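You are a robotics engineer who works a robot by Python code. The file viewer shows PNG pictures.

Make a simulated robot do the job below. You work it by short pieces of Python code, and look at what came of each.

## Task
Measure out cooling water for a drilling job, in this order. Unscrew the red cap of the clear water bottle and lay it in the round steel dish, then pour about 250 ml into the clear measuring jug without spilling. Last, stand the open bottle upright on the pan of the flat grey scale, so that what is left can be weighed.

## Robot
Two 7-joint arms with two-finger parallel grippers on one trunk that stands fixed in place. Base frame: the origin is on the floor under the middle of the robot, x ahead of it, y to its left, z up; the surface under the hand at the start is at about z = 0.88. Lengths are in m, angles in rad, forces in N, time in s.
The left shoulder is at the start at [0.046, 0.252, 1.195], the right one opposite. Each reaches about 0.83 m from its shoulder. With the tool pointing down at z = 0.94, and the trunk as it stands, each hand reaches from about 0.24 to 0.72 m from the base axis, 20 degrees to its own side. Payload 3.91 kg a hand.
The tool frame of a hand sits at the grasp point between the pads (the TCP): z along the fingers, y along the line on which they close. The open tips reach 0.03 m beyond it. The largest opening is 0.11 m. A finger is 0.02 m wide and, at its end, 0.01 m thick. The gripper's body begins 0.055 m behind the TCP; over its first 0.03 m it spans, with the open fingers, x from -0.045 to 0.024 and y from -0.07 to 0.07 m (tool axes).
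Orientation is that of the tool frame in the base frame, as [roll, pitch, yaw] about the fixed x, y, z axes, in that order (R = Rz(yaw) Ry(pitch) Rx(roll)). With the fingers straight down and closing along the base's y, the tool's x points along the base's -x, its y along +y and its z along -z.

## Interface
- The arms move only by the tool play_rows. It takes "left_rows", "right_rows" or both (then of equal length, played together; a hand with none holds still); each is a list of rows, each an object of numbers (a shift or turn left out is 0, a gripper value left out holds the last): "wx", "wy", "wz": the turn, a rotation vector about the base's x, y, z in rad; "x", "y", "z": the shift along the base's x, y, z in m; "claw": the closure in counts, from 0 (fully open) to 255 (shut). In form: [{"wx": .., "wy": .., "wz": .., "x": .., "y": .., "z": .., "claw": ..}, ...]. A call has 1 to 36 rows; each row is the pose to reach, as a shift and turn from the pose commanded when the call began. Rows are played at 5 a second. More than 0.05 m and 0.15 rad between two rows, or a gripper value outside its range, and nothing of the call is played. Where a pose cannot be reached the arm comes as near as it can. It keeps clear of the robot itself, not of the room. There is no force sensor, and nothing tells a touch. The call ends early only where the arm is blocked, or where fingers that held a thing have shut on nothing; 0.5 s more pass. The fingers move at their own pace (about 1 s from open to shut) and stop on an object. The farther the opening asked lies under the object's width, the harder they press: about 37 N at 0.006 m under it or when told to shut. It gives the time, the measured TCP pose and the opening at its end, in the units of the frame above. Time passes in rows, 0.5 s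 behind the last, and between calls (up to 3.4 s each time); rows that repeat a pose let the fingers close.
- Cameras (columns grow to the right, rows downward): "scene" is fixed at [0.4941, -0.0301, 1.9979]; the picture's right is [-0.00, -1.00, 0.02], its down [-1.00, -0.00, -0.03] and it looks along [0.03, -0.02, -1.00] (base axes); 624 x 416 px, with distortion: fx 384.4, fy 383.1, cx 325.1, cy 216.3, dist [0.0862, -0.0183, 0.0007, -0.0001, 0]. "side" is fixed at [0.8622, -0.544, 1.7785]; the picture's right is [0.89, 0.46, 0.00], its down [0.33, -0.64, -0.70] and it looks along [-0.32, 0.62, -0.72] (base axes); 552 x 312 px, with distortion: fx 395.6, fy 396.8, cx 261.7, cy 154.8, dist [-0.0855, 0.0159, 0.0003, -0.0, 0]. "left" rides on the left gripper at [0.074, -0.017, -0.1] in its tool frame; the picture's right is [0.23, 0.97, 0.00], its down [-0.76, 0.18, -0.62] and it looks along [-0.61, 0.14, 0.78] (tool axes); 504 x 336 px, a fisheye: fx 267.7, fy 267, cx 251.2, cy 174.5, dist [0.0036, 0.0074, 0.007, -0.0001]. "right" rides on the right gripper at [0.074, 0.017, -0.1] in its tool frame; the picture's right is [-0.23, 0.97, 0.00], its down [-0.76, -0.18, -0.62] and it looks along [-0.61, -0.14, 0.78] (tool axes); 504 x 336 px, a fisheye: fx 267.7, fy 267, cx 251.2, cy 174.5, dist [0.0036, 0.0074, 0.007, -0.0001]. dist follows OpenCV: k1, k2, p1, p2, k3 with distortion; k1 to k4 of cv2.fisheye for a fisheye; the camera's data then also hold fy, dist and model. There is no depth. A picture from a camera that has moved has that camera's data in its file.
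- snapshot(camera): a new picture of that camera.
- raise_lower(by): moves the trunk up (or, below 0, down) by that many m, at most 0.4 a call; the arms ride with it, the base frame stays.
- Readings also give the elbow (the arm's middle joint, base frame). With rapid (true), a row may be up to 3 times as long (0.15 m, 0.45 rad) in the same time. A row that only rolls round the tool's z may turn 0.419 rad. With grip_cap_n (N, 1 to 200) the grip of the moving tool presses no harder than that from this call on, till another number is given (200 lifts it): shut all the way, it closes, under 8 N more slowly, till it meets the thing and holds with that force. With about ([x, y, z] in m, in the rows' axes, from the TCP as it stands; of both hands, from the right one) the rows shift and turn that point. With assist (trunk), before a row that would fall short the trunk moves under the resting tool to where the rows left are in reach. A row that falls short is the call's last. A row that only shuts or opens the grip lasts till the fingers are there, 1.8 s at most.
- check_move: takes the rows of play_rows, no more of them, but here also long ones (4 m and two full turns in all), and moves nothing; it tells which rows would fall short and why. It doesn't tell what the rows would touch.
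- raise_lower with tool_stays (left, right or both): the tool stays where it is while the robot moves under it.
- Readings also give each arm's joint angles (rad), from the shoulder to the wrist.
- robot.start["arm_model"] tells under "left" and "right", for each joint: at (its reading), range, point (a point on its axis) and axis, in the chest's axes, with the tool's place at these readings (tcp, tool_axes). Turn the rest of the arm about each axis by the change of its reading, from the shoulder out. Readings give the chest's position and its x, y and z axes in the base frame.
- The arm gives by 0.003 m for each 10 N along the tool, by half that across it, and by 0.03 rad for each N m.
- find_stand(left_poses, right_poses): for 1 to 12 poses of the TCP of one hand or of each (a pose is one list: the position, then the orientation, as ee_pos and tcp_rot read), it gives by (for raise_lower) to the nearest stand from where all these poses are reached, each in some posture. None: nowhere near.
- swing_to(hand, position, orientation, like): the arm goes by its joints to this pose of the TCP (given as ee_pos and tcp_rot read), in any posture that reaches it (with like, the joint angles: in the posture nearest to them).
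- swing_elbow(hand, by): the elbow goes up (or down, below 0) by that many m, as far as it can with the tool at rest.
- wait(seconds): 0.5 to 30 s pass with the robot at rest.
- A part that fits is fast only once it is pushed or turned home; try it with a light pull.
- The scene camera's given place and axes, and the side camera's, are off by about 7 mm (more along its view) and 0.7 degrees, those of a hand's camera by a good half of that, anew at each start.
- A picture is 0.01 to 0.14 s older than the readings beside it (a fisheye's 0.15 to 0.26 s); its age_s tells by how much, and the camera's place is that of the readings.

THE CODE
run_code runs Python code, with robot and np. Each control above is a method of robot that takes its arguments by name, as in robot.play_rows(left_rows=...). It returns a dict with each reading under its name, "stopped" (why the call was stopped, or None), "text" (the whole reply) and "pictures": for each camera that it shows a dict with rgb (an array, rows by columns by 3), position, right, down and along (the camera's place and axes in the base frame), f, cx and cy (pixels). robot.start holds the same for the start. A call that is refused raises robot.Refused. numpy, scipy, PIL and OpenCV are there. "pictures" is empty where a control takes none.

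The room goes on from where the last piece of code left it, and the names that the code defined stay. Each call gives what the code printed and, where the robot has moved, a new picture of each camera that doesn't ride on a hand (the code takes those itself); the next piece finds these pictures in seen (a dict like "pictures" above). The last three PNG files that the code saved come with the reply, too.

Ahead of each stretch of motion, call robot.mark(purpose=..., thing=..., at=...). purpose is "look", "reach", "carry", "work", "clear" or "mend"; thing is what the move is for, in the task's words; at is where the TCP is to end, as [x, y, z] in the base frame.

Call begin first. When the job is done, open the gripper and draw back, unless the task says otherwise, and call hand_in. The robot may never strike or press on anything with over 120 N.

Request:
begin()

```text
The code runs in /workdir/runs/start0.
t: 0.0
left_ee_pos: [0.2705, 0.1271, 1.2822]
left_tcp_rot: [-3.14, -0.001, -3.141]
left_grip_width: 0.1103
left_joint angles: [2.36, 0.538, -1.045, 2.072, -0.826, 1.97, -1.344]
left_elbow: [0.3114, 0.401, 1.3328]
right_ee_pos: [0.3407, -0.1328, 1.2928]
right_tcp_rot: [3.139, -0.001, 3.139]
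right_grip_width: 0.1101
right_joint angles: [2.382, 0.553, -1.18, 1.873, -0.955, 2.004, -1.6]
right_elbow: [0.3089, -0.4029, 1.336]
trunk travel left (down, up): [-0.452, 0.062]
chest position: [0.0278, -0.0013, 1.2017]
chest axes: [[0.9379, -0.0002, -0.347], [0.0002, 1.0, 0.0], [0.347, -0.0001, 0.9379]]
at 0 s; pictures: scene, side
```

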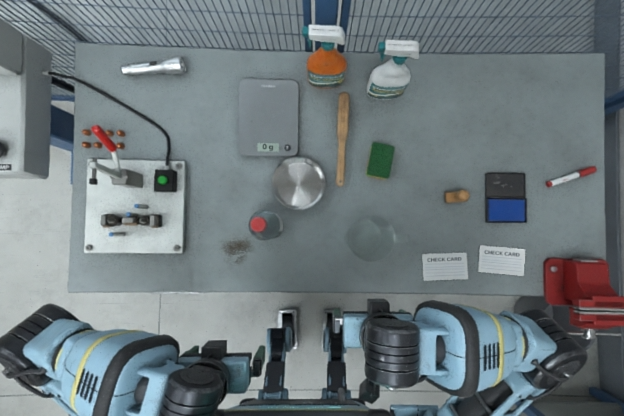

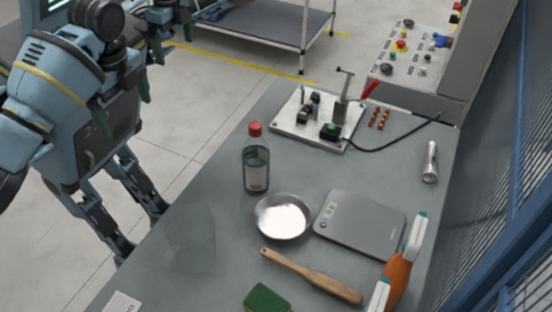

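```python
import numpy as np, cv2
from PIL import Image
print(robot.start.keys())
for k,v in robot.start.items():
    if k not in('pictures','text'): print(k,v)
P=robot.start['pictures']
for c in P:
    print(c,{k:v for k,v in P[c].items() if k!='rgb'})
def crop(p,box,s,name):
    im=Image.fromarray(p['rgb'] if isinstance(p,dict) else p).crop(box)
    im=im.resize((im.width*s,im.height*s),Image.BICUBIC); im.save(name)
crop(P['scene'],(220,60,420,280),5,'a.png')
crop(P['side'],(140,100,420,300),4,'b.png')
```

```text
dict_keys(['stopped', 'text', 't', 'left_ee_pos', 'left_tcp_rot', 'left_grip_width', 'left_joint angles', 'left_elbow', 'right_ee_pos', 'right_tcp_rot', 'right_grip_width', 'right_joint angles', 'right_elbow', 'trunk travel left (down, up)', 'chest position', 'chest axes', 'pictures', 'arm_model'])
stopped None
t 0.0
left_ee_pos [0.2705, 0.1271, 1.2822]
left_tcp_rot [-3.14, -0.001, -3.141]
left_grip_width 0.1103
left_joint angles [2.36, 0.538, -1.045, 2.072, -0.826, 1.97, -1.344]
left_elbow [0.3114, 0.401, 1.3328]
right_ee_pos [0.3407, -0.1328, 1.2928]
right_tcp_rot [3.139, -0.001, 3.139]
right_grip_width 0.1101
right_joint angles [2.382, 0.553, -1.18, 1.873, -0.955, 2.004, -1.6]
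right_elbow [0.3089, -0.4029, 1.336]
trunk travel left (down, up) [-0.452, 0.062]
chest position [0.0278, -0.0013, 1.2017]
chest axes [[0.9379, -0.0002, -0.347], [0.0002, 1.0, 0.0], [0.347, -0.0001, 0.9379]]
arm_model {'left': {'at': [2.35916, 0.53704, -1.04475, 2.07136, -0.82572, 1.96978, -1.3439], 'range': [[-1.15192, 2.96706], [-0.40143, 2.56563], [-2.56563, 2.56563], [0.03491, 2.51327], [-2.86234, 2.86234], [-2.00713, 2.00713], [-3.00197, 3.00197]], 'point': [[0.02, 0.182, 0.0], [0.02, 0.252, 0.0], [0.0805, 0.3031, 0.0608], [0.2203, 0.4, 0.2228], [0.2032, 0.3145, 0.2773], [0.1344, 0.1271, 0.3386], [0.1535, 0.127, 0.2871]], 'axis': [[0.0, -1.0, 0.0], [-0.7092, 0.0, 0.705], [-0.6057, -0.5116, -0.6094], [0.7945, -0.4314, -0.4274], [0.3295, 0.8974, -0.2935], [0.9137, -0.2247, 0.3387], [-0.3473, 0.0012, 0.9378]], 'slides': [False, False, False, False, False, False, False], 'tcp': [0.2003, 0.1268, 0.1605], 'tool_axes': [[-0.9378, -0.0003, -0.3473], [0.0001, 1.0, -0.0013], [0.3473, -0.0012, -0.9378]]}, 'right': {'at': [2.38255, 0.55275, -1.17897, 1.87291, -0.95452, 2.00311, -1.59977], 'range': [[-1.15192, 2.96706], [-0.40143, 2.56563], [-2.56563, 2.56563], [0.03491, 2.51327], [-2.86234, 2.86234], [-2.00713, 2.00713], [-3.00197, 3.00197]], 'point': [[0.02, -0.182, 0.0], [0.02, -0.252, 0.0], [0.0785, -0.3044, 0.0617], [0.2167, -0.4031, 0.2239], [0.2222, -0.3219, 0.2868], [0.1971, -0.1324, 0.371], [0.2162, -0.1324, 0.3194]], 'axis': [[0.0, -1.0, 0.0], [0.7255, 0.0, -0.6882], [0.5858, -0.525, 0.6175], [-0.8085, -0.325, 0.4907], [-0.1199, 0.9072, 0.4032], [-0.9375, 0.0301, -0.3467], [0.3469, 0.0009, -0.9379]], 'slides': [False, False, False, False, False, False, False], 'tcp': [0.263, -0.1322, 0.1928], 'tool_axes': [[-0.9379, 0.0011, -0.3469], [0.0007, 1.0, 0.0013], [0.3469, 0.0009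, -0.9379]]}}
scene {'position': array([ 0.4941, -0.0301,  1.9979]), 'right': array([-2.000e-04, -9.998e-01,  1.930e-02]), 'down': array([-9.994e-01, -5.000e-04, -3.480e-02]), 'along': array([ 0.0348, -0.0193, -0.9992]), 'f': 384.4, 'cx': 325.1, 'cy': 216.3, 'fy': 383.1, 'dist': array([ 0.0862, -0.0183,  0.0007, -0.0001,  0.    ]), 'model': 'radial', 'age_s': 0.044}
right {'position': array([ 0.2673, -0.116 ,  1.3926]), 'right': array([2.277e-01, 9.737e-01, 7.000e-04]), 'down': array([ 0.7611, -0.1785,  0.6237]), 'along': array([ 0.6074, -0.1415, -0.7817]), 'f': 267.7, 'cx': 251.2, 'cy': 174.5, 'fy': 267.0, 'dist': array([ 0.0036,  0.0074,  0.007 , -0.0001]), 'model': 'fisheye', 'age_s': 0.231}
left {'position': array([0.1971, 0.1094, 1.3827]), 'right': array([-0.2262,  0.974 , -0.0027]), 'down': array([0.7616, 0.1787, 0.623 ]), 'along': array([ 0.6074,  0.1389, -0.7822]), 'f': 267.7, 'cx': 251.2, 'cy': 174.5, 'fy': 267.0, 'dist': array([ 0.0036,  0.0074,  0.007 , -0.0001]), 'model': 'fisheye', 'age_s': 0.235}
side {'position': array([ 0.8622, -0.544 ,  1.7785]), 'right': array([0.8895, 0.4569, 0.    ]), 'down': array([ 0.3271, -0.637 , -0.698 ]), 'along': array([-0.3189,  0.6209, -0.7161]), 'f': 395.6, 'cx': 261.7, 'cy': 154.8, 'fy': 396.8, 'dist': array([-0.0855,  0.0159,  0.0003, -0.    ,  0.    ]), 'model': 'radial', 'age_s': 0.027}
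at 0 s; pictures: a.png, b.png
```

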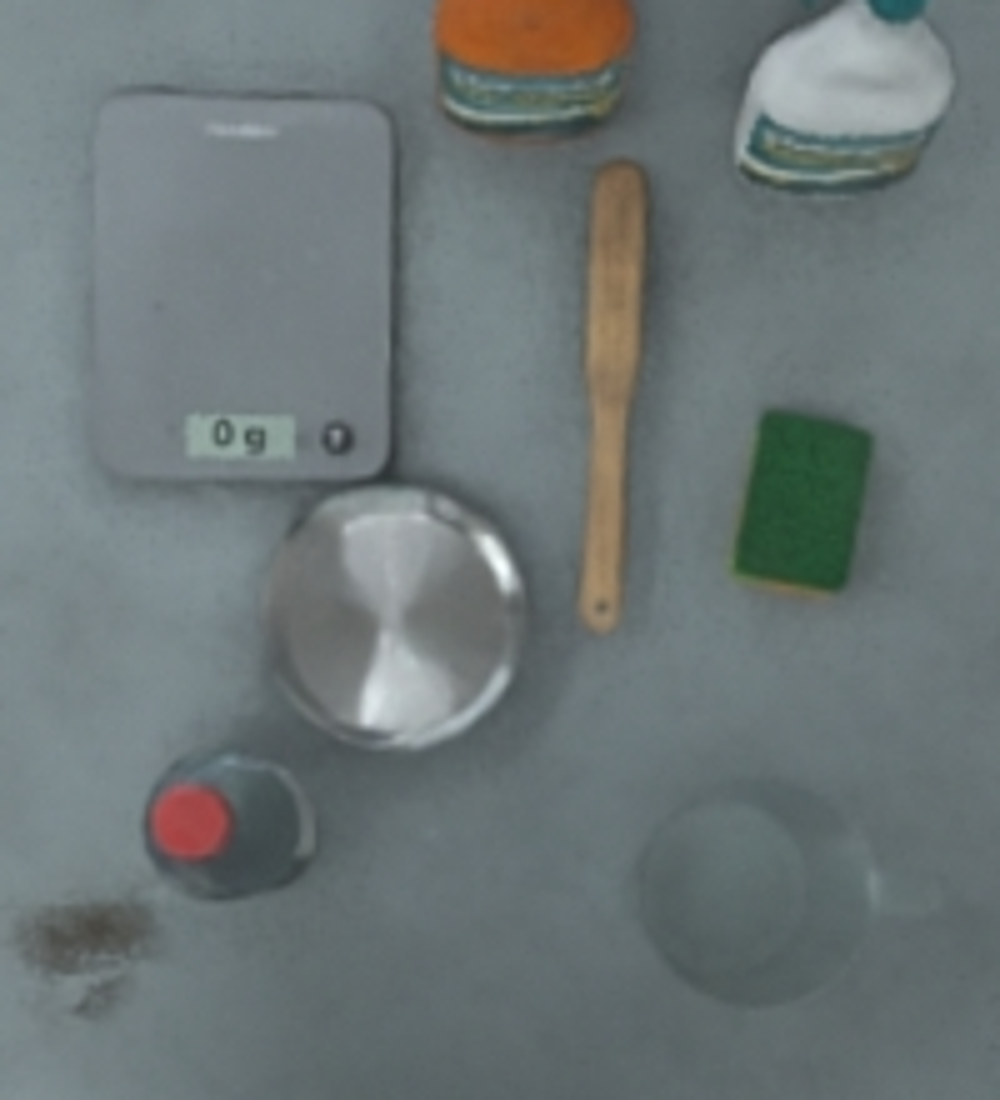

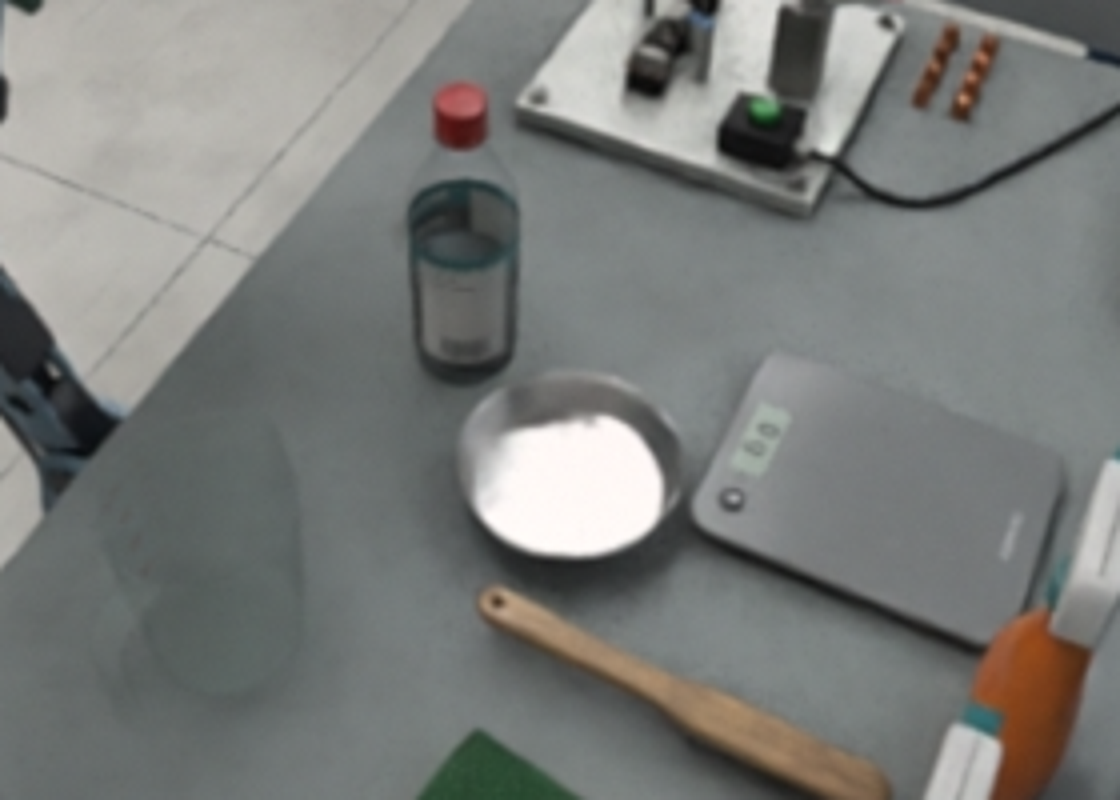

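```python
crop(P['left'],(0,0,504,336),3,'a.png')
crop(P['right'],(0,0,504,336),3,'b.png')
print([m for m in dir(robot) if not m.startswith('_')])
```

```text
['Refused', 'start']
at 0 s; pictures: a.png, b.png
```

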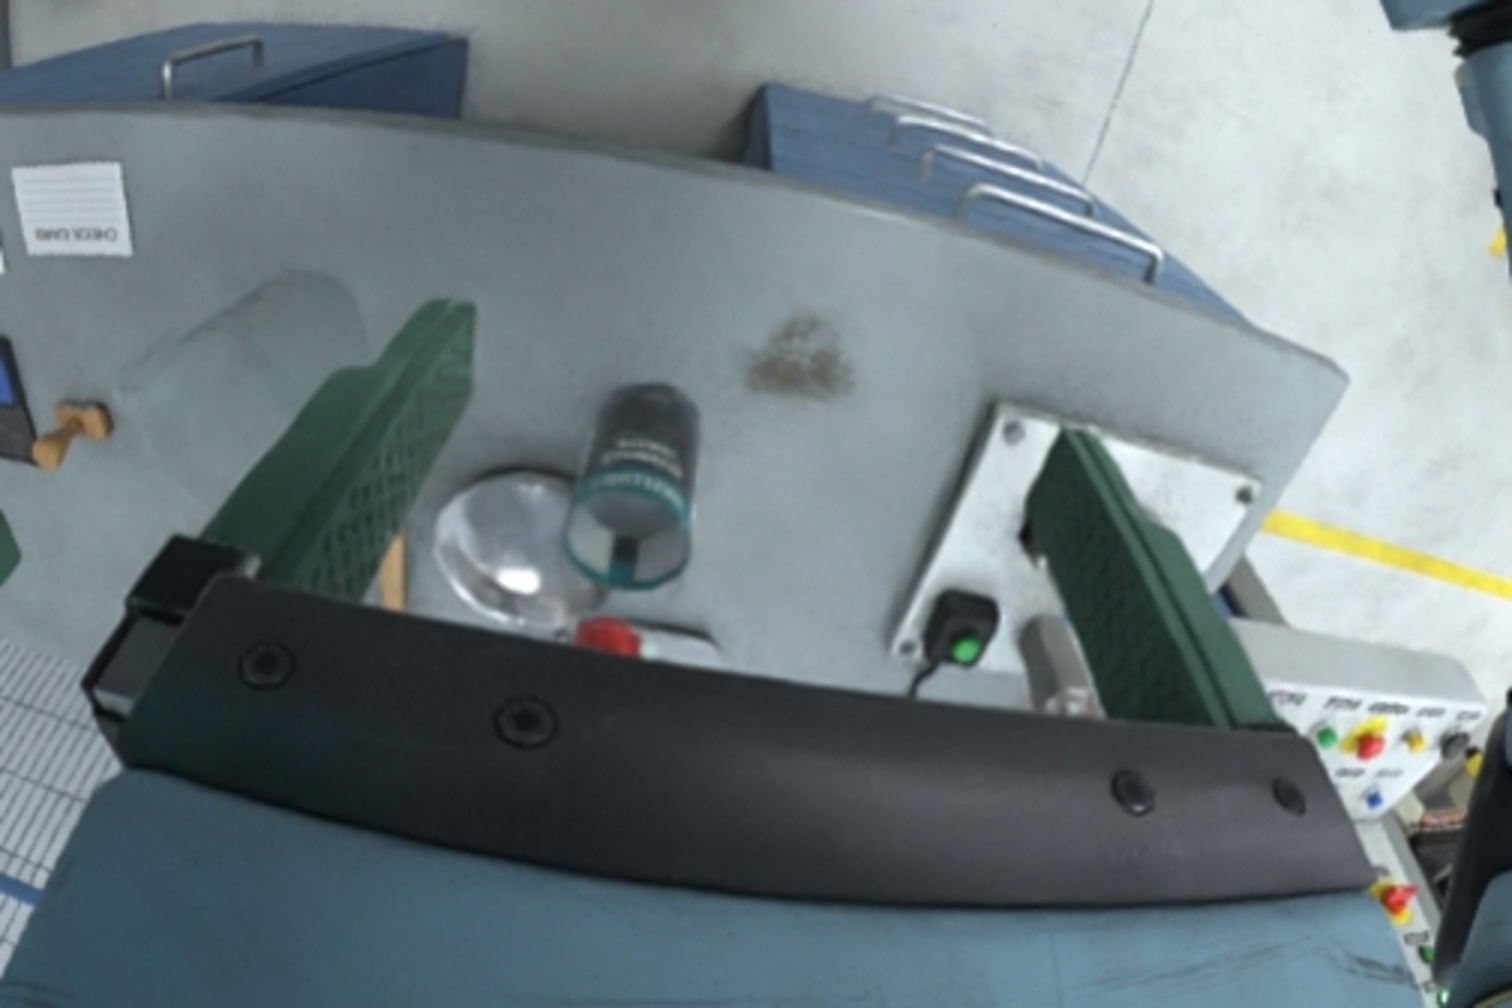

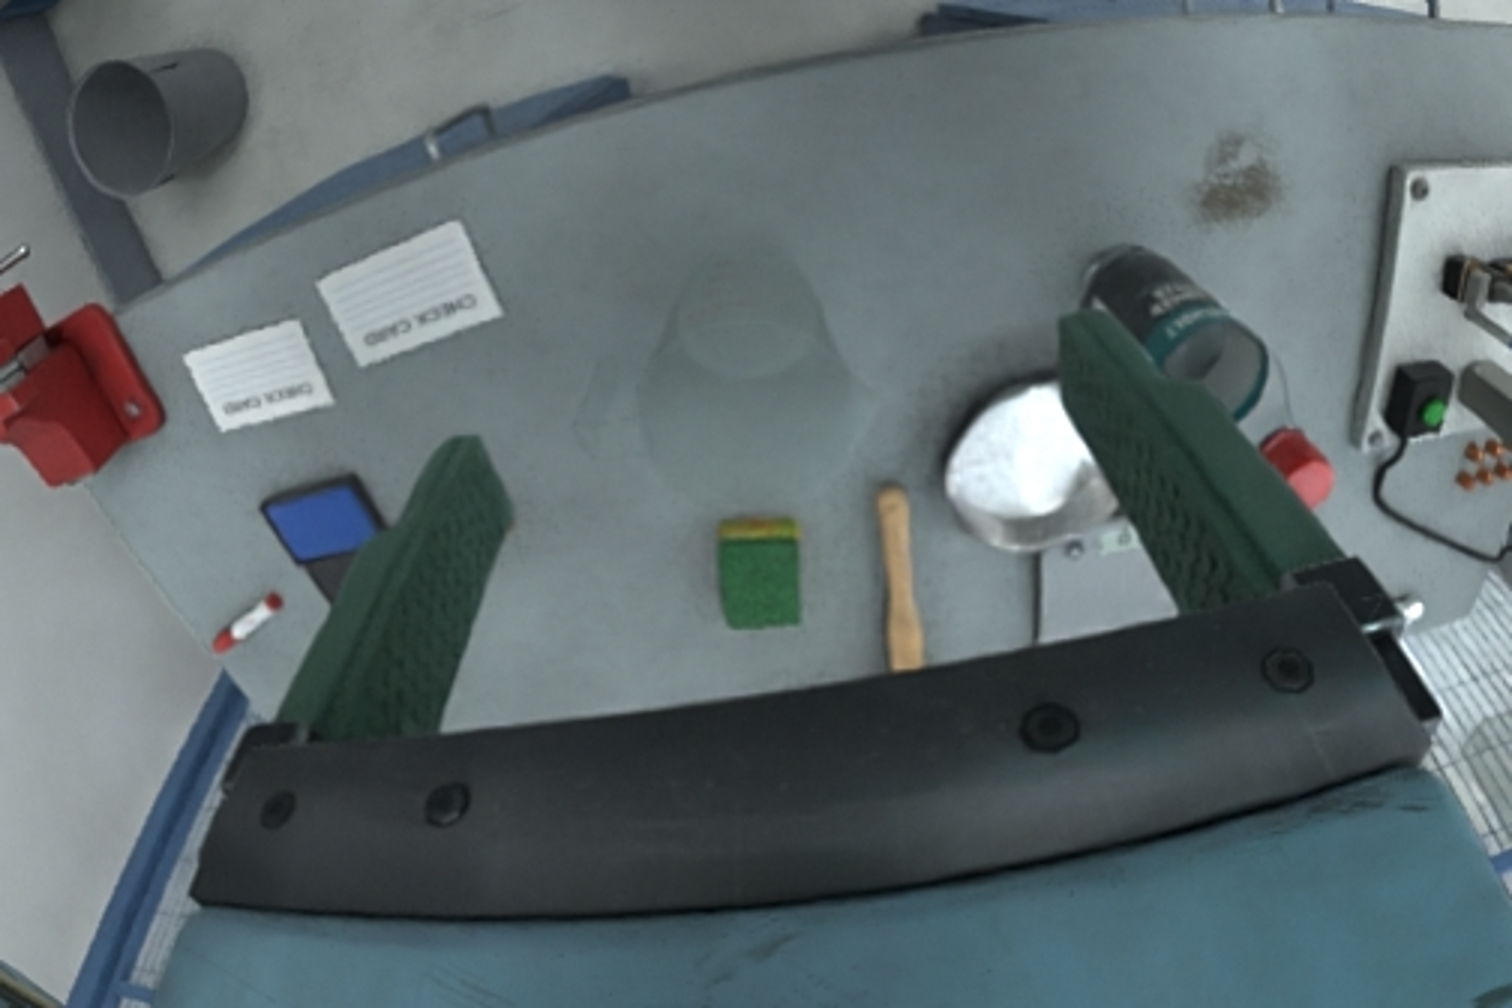

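```python
from scipy.spatial.transform import Rotation as Rot
from scipy.optimize import least_squares
def avg(cam,n=8):
    acc=None
    for i in range(n):
        r=robot.snapshot(camera=cam); p=r['pictures'][cam]
        acc=p['rgb'].astype(float) if acc is None else acc+p['rgb']
    q=dict(p); q['rgbf']=acc/n; q['rgb']=(acc/n+.5).astype(np.uint8); q['t']=r.get('t')
    return q
def Kmat(p): return np.array([[p['f'],0,p['cx']],[0,p.get('fy',p['f']),p['cy']],[0,0,1.]])
def Rcam(p):
    R=np.array([p['right'],p['down'],p['along']]); u,s,vt=np.linalg.svd(R); return u@vt
def proj(p,X):
    X=np.atleast_2d(np.array(X,float)); Xc=(X-p['position'])@Rcam(p).T
    if p['model']=='fisheye':
        r=np.hypot(Xc[:,0],Xc[:,1]); th=np.arctan2(r,Xc[:,2]); k=p['dist']
        d=th*(1+k[0]*th**2+k[1]*th**4+k[2]*th**6+k[3]*th**8)/np.maximum(r,1e-9)
        return np.c_[p['f']*Xc[:,0]*d+p['cx'],p['fy']*Xc[:,1]*d+p['cy']]
    return cv2.projectPoints(Xc,np.zeros(3),np.zeros(3),Kmat(p),np.array(p['dist']))[0][:,0]
def ray(p,uv):
    uv=np.array(uv,float).reshape(-1,1,2)
    if p['model']=='fisheye': n=cv2.fisheye.undistortPoints(uv,Kmat(p),np.array(p['dist']))
    else: n=cv2.undistortPoints(uv,Kmat(p),np.array(p['dist']))
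    d=np.c_[n[:,0],np.ones(len(n))]@Rcam(p); d/=np.linalg.norm(d,axis=1)[:,None]
    return d[0] if len(d)==1 else d
def onz(p,uv,z):
    d=ray(p,uv); return p['position']+d*((z-p['position'][2])/d[...,2:3])
def tri(obs):
    A=np.zeros((3,3));b=np.zeros(3)
    for p,uv in obs:
        d=ray(p,uv);M=np.eye(3)-np.outer(d,d);A+=M;b+=M@p['position']
    X=np.linalg.solve(A,b)
    return X,[np.round(proj(p,X)[0]-np.array(uv),1) for p,uv in obs]
def view(p,box,s,name,enh=False,pts=None,lines=None,grid=0):
    a=p.get('rgbf',p['rgb'].astype(float))[box[1]:box[3],box[0]:box[2]].astype(np.float32)
    if enh:
        if enh is True: enh=(2,98)
        lo,hi=np.percentile(a,enh[0],axis=(0,1)),np.percentile(a,enh[1],axis=(0,1)); a=(a-lo)/(hi-lo)*255
    a=cv2.resize(a.astype(np.float32),None,fx=s,fy=s,interpolation=cv2.INTER_CUBIC)
    a=np.ascontiguousarray(np.clip(a,0,255).astype(np.uint8))
    T=lambda uv:((np.array(uv)-np.array(box[:2])+.5)*s-.5)
    if grid:
        for u in range(-(-box[0]//grid)*grid,box[2],grid):
            x=int(T((u,0))[0]); cv2.line(a,(x,0),(x,8),(255,255,0),1); cv2.putText(a,str(u),(x-10,20),0,.4,(255,255,0),1)
        for v in range(-(-box[1]//grid)*grid,box[3],grid):
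            y=int(T((0,v))[1]); cv2.line(a,(0,y),(8,y),(255,255,0),1); cv2.putText(a,str(v),(10,y+4),0,.4,(255,255,0),1)
    if lines is not None:
        for L in lines:
            for q in T(proj(p,L)):
                if np.all(np.abs(q)<1e4): cv2.circle(a,(int(round(q[0])),int(round(q[1]))),1,(255,255,0),-1)
    if pts is not None:
        for q in T(proj(p,pts)): cv2.drawMarker(a,(int(round(q[0])),int(round(q[1]))),(255,0,255),0,10,1)
    Image.fromarray(a).save(name)
def unv(box,s,xy): return (np.array(xy,float)+.5)/s-.5+np.array(box[:2])
A0={c:avg(c,10) for c in ['scene','side','left','right']}
print([A0[c]['t'] for c in A0])
view(A0['scene'],(330,200,420,275),12,'a.png',enh=(1,99.5),grid=10)
view(A0['side'],(150,185,240,290),10,'b.png',enh=(1,80),grid=10)
view(A0['right'],(180,65,305,180),9,'c.png',enh=(4,97),grid=10)
```

```text
[None, None, None, None]
at 0 s; pictures: a.png, b.png, c.png
```

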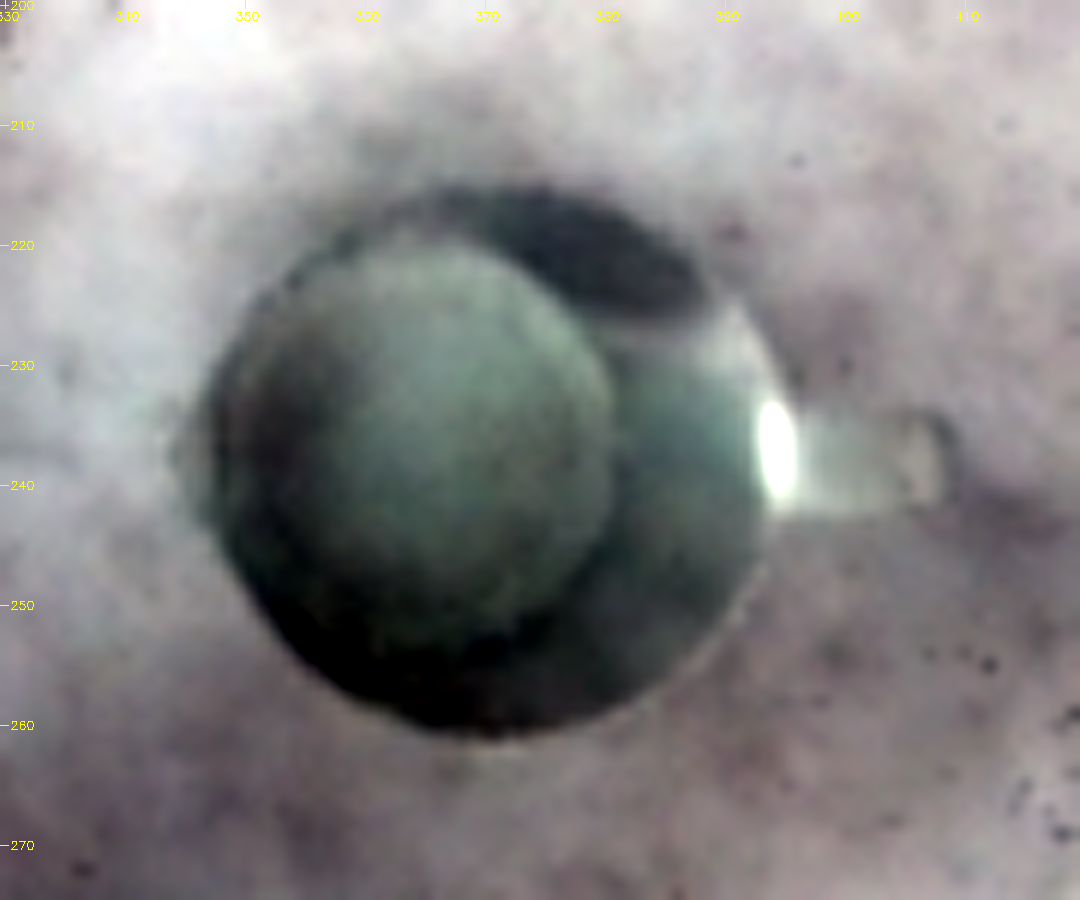

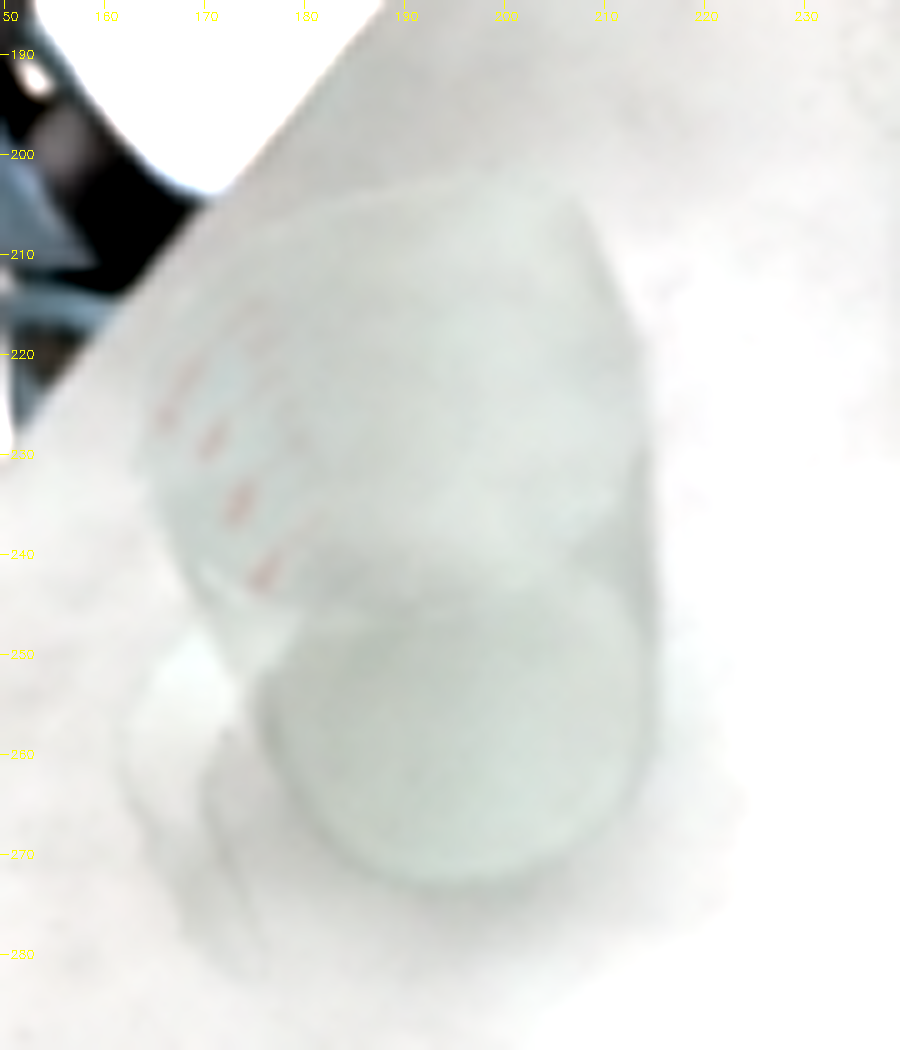

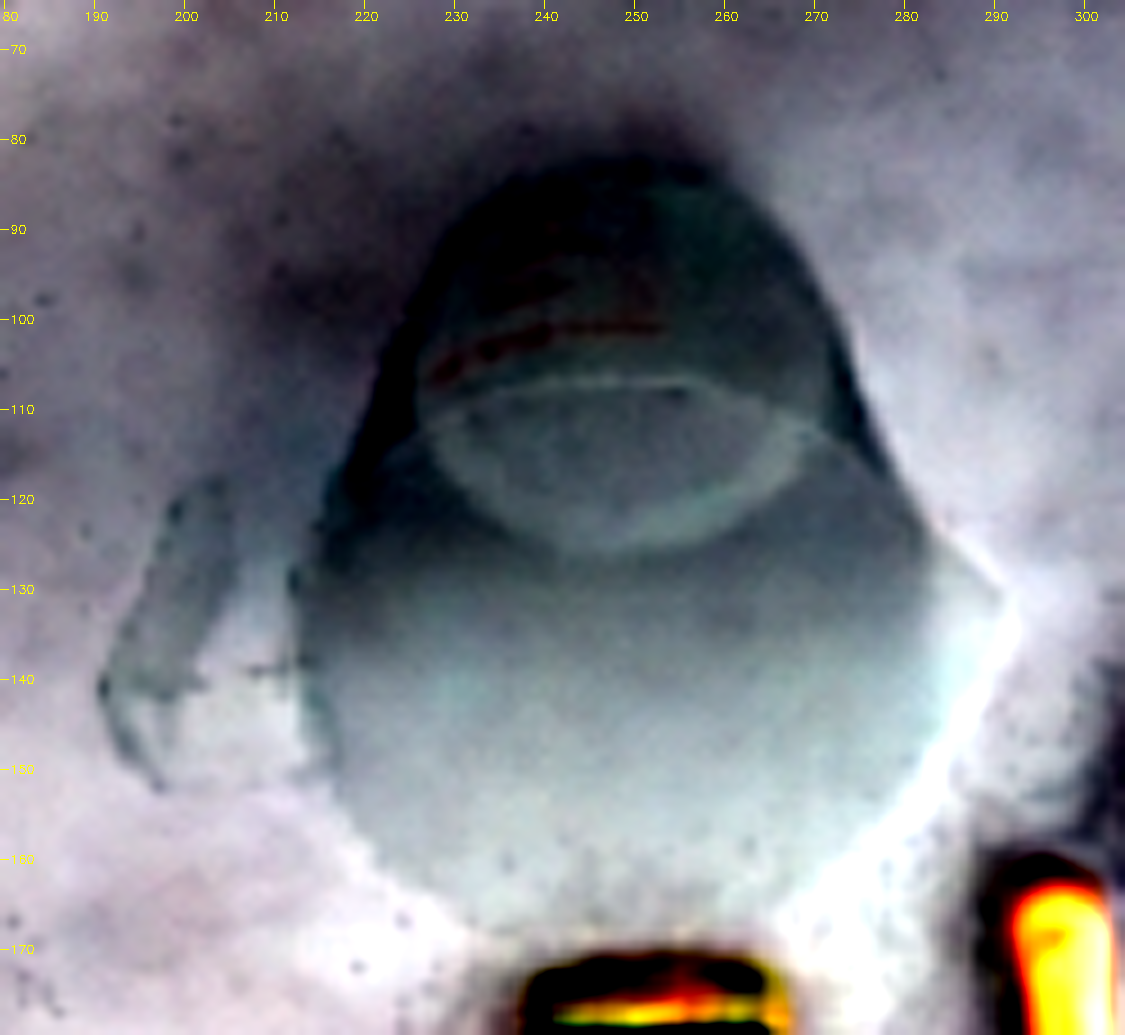

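```python
view(A0['side'],(225,112,290,202),12,'a.png',enh=(0.5,99.5),grid=10)
view(A0['left'],(170,115,260,225),10,'b.png',enh=(.5,99.5),grid=10)
view(A0['right'],(350,70,460,180),10,'c.png',enh=(.5,99.5),grid=10)
```

```text
at 0 s; pictures: a.png, b.png, c.png
```

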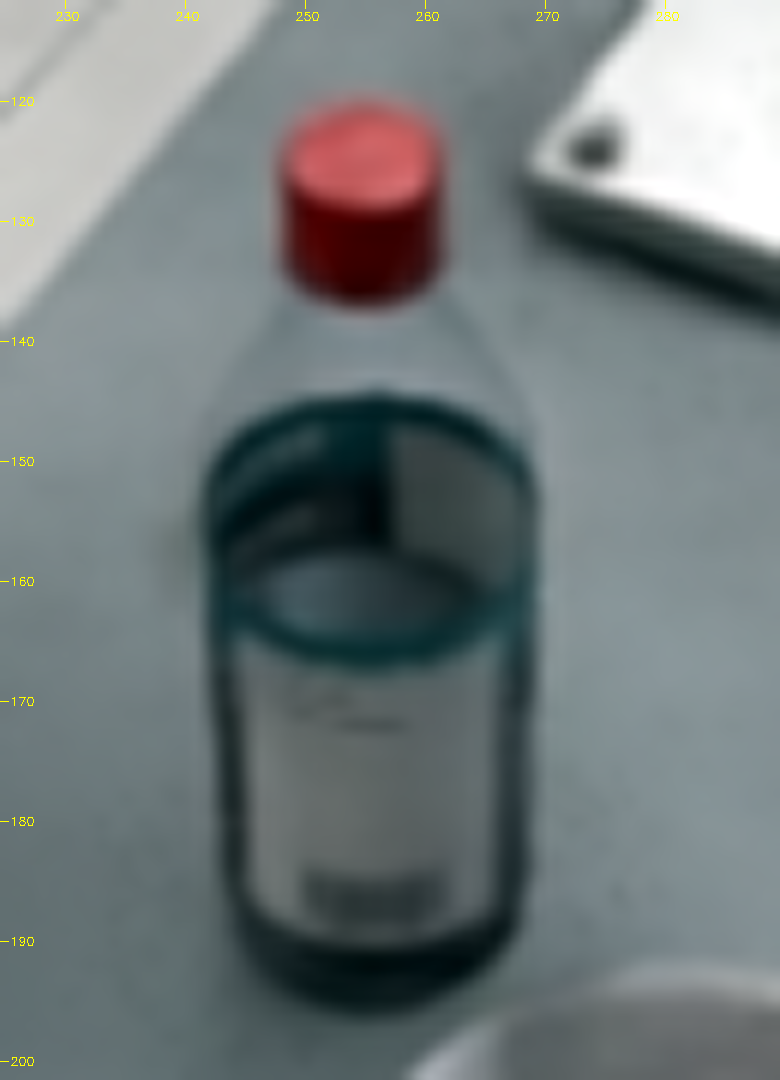

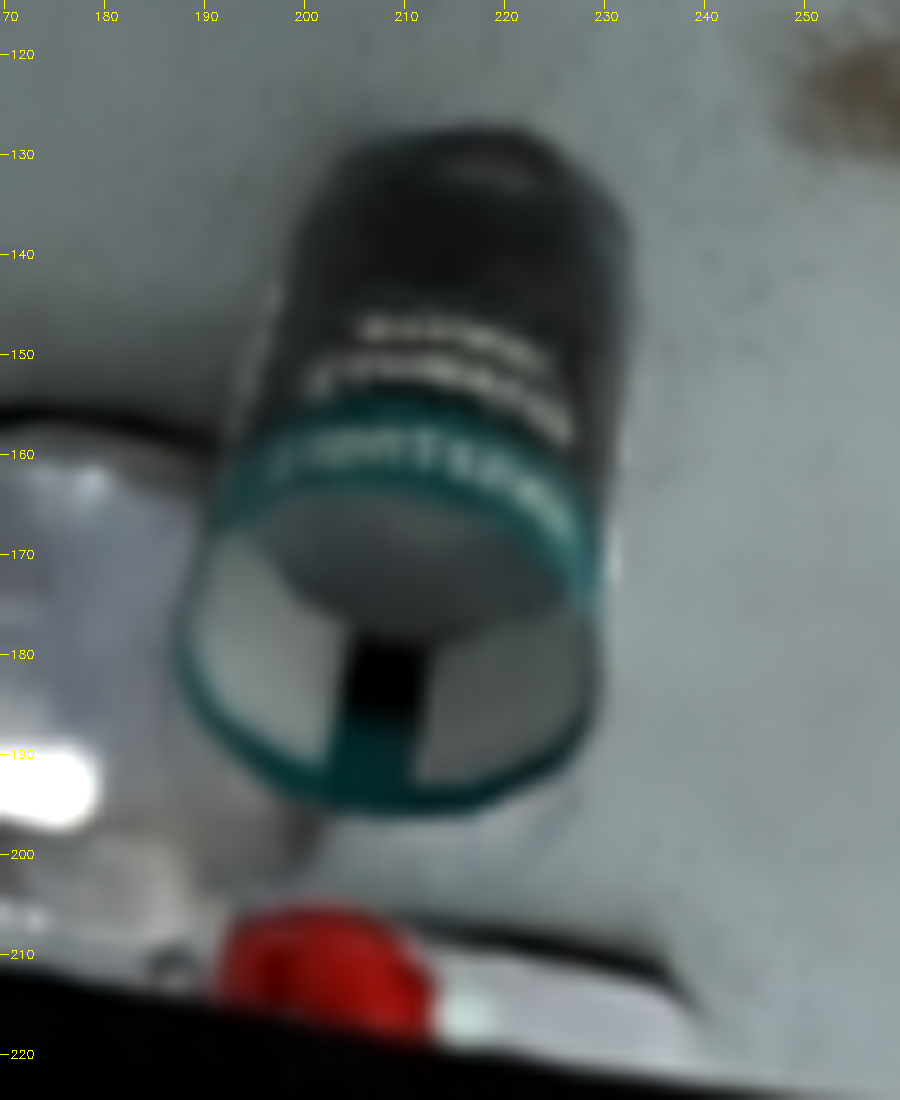

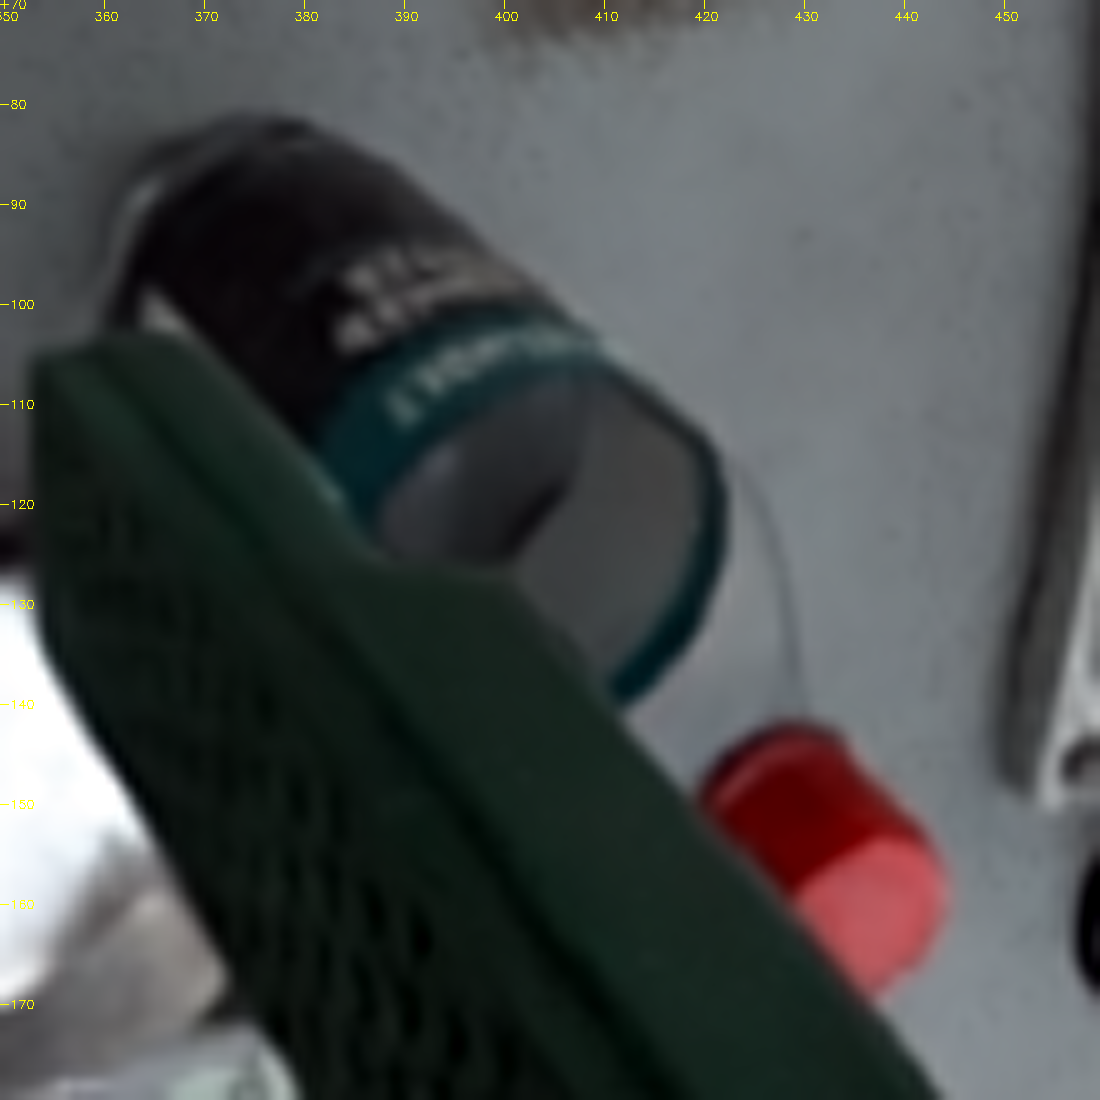

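```python
view(A0['scene'],(70,70,350,270),5,'a.png',grid=10)
view(A0['scene'],(330,130,610,300),5,'b.png',grid=10)
view(A0['side'],(90,70,420,312),4,'c.png',grid=10)
```

```text
at 0 s; pictures: a.png, b.png, c.png
```

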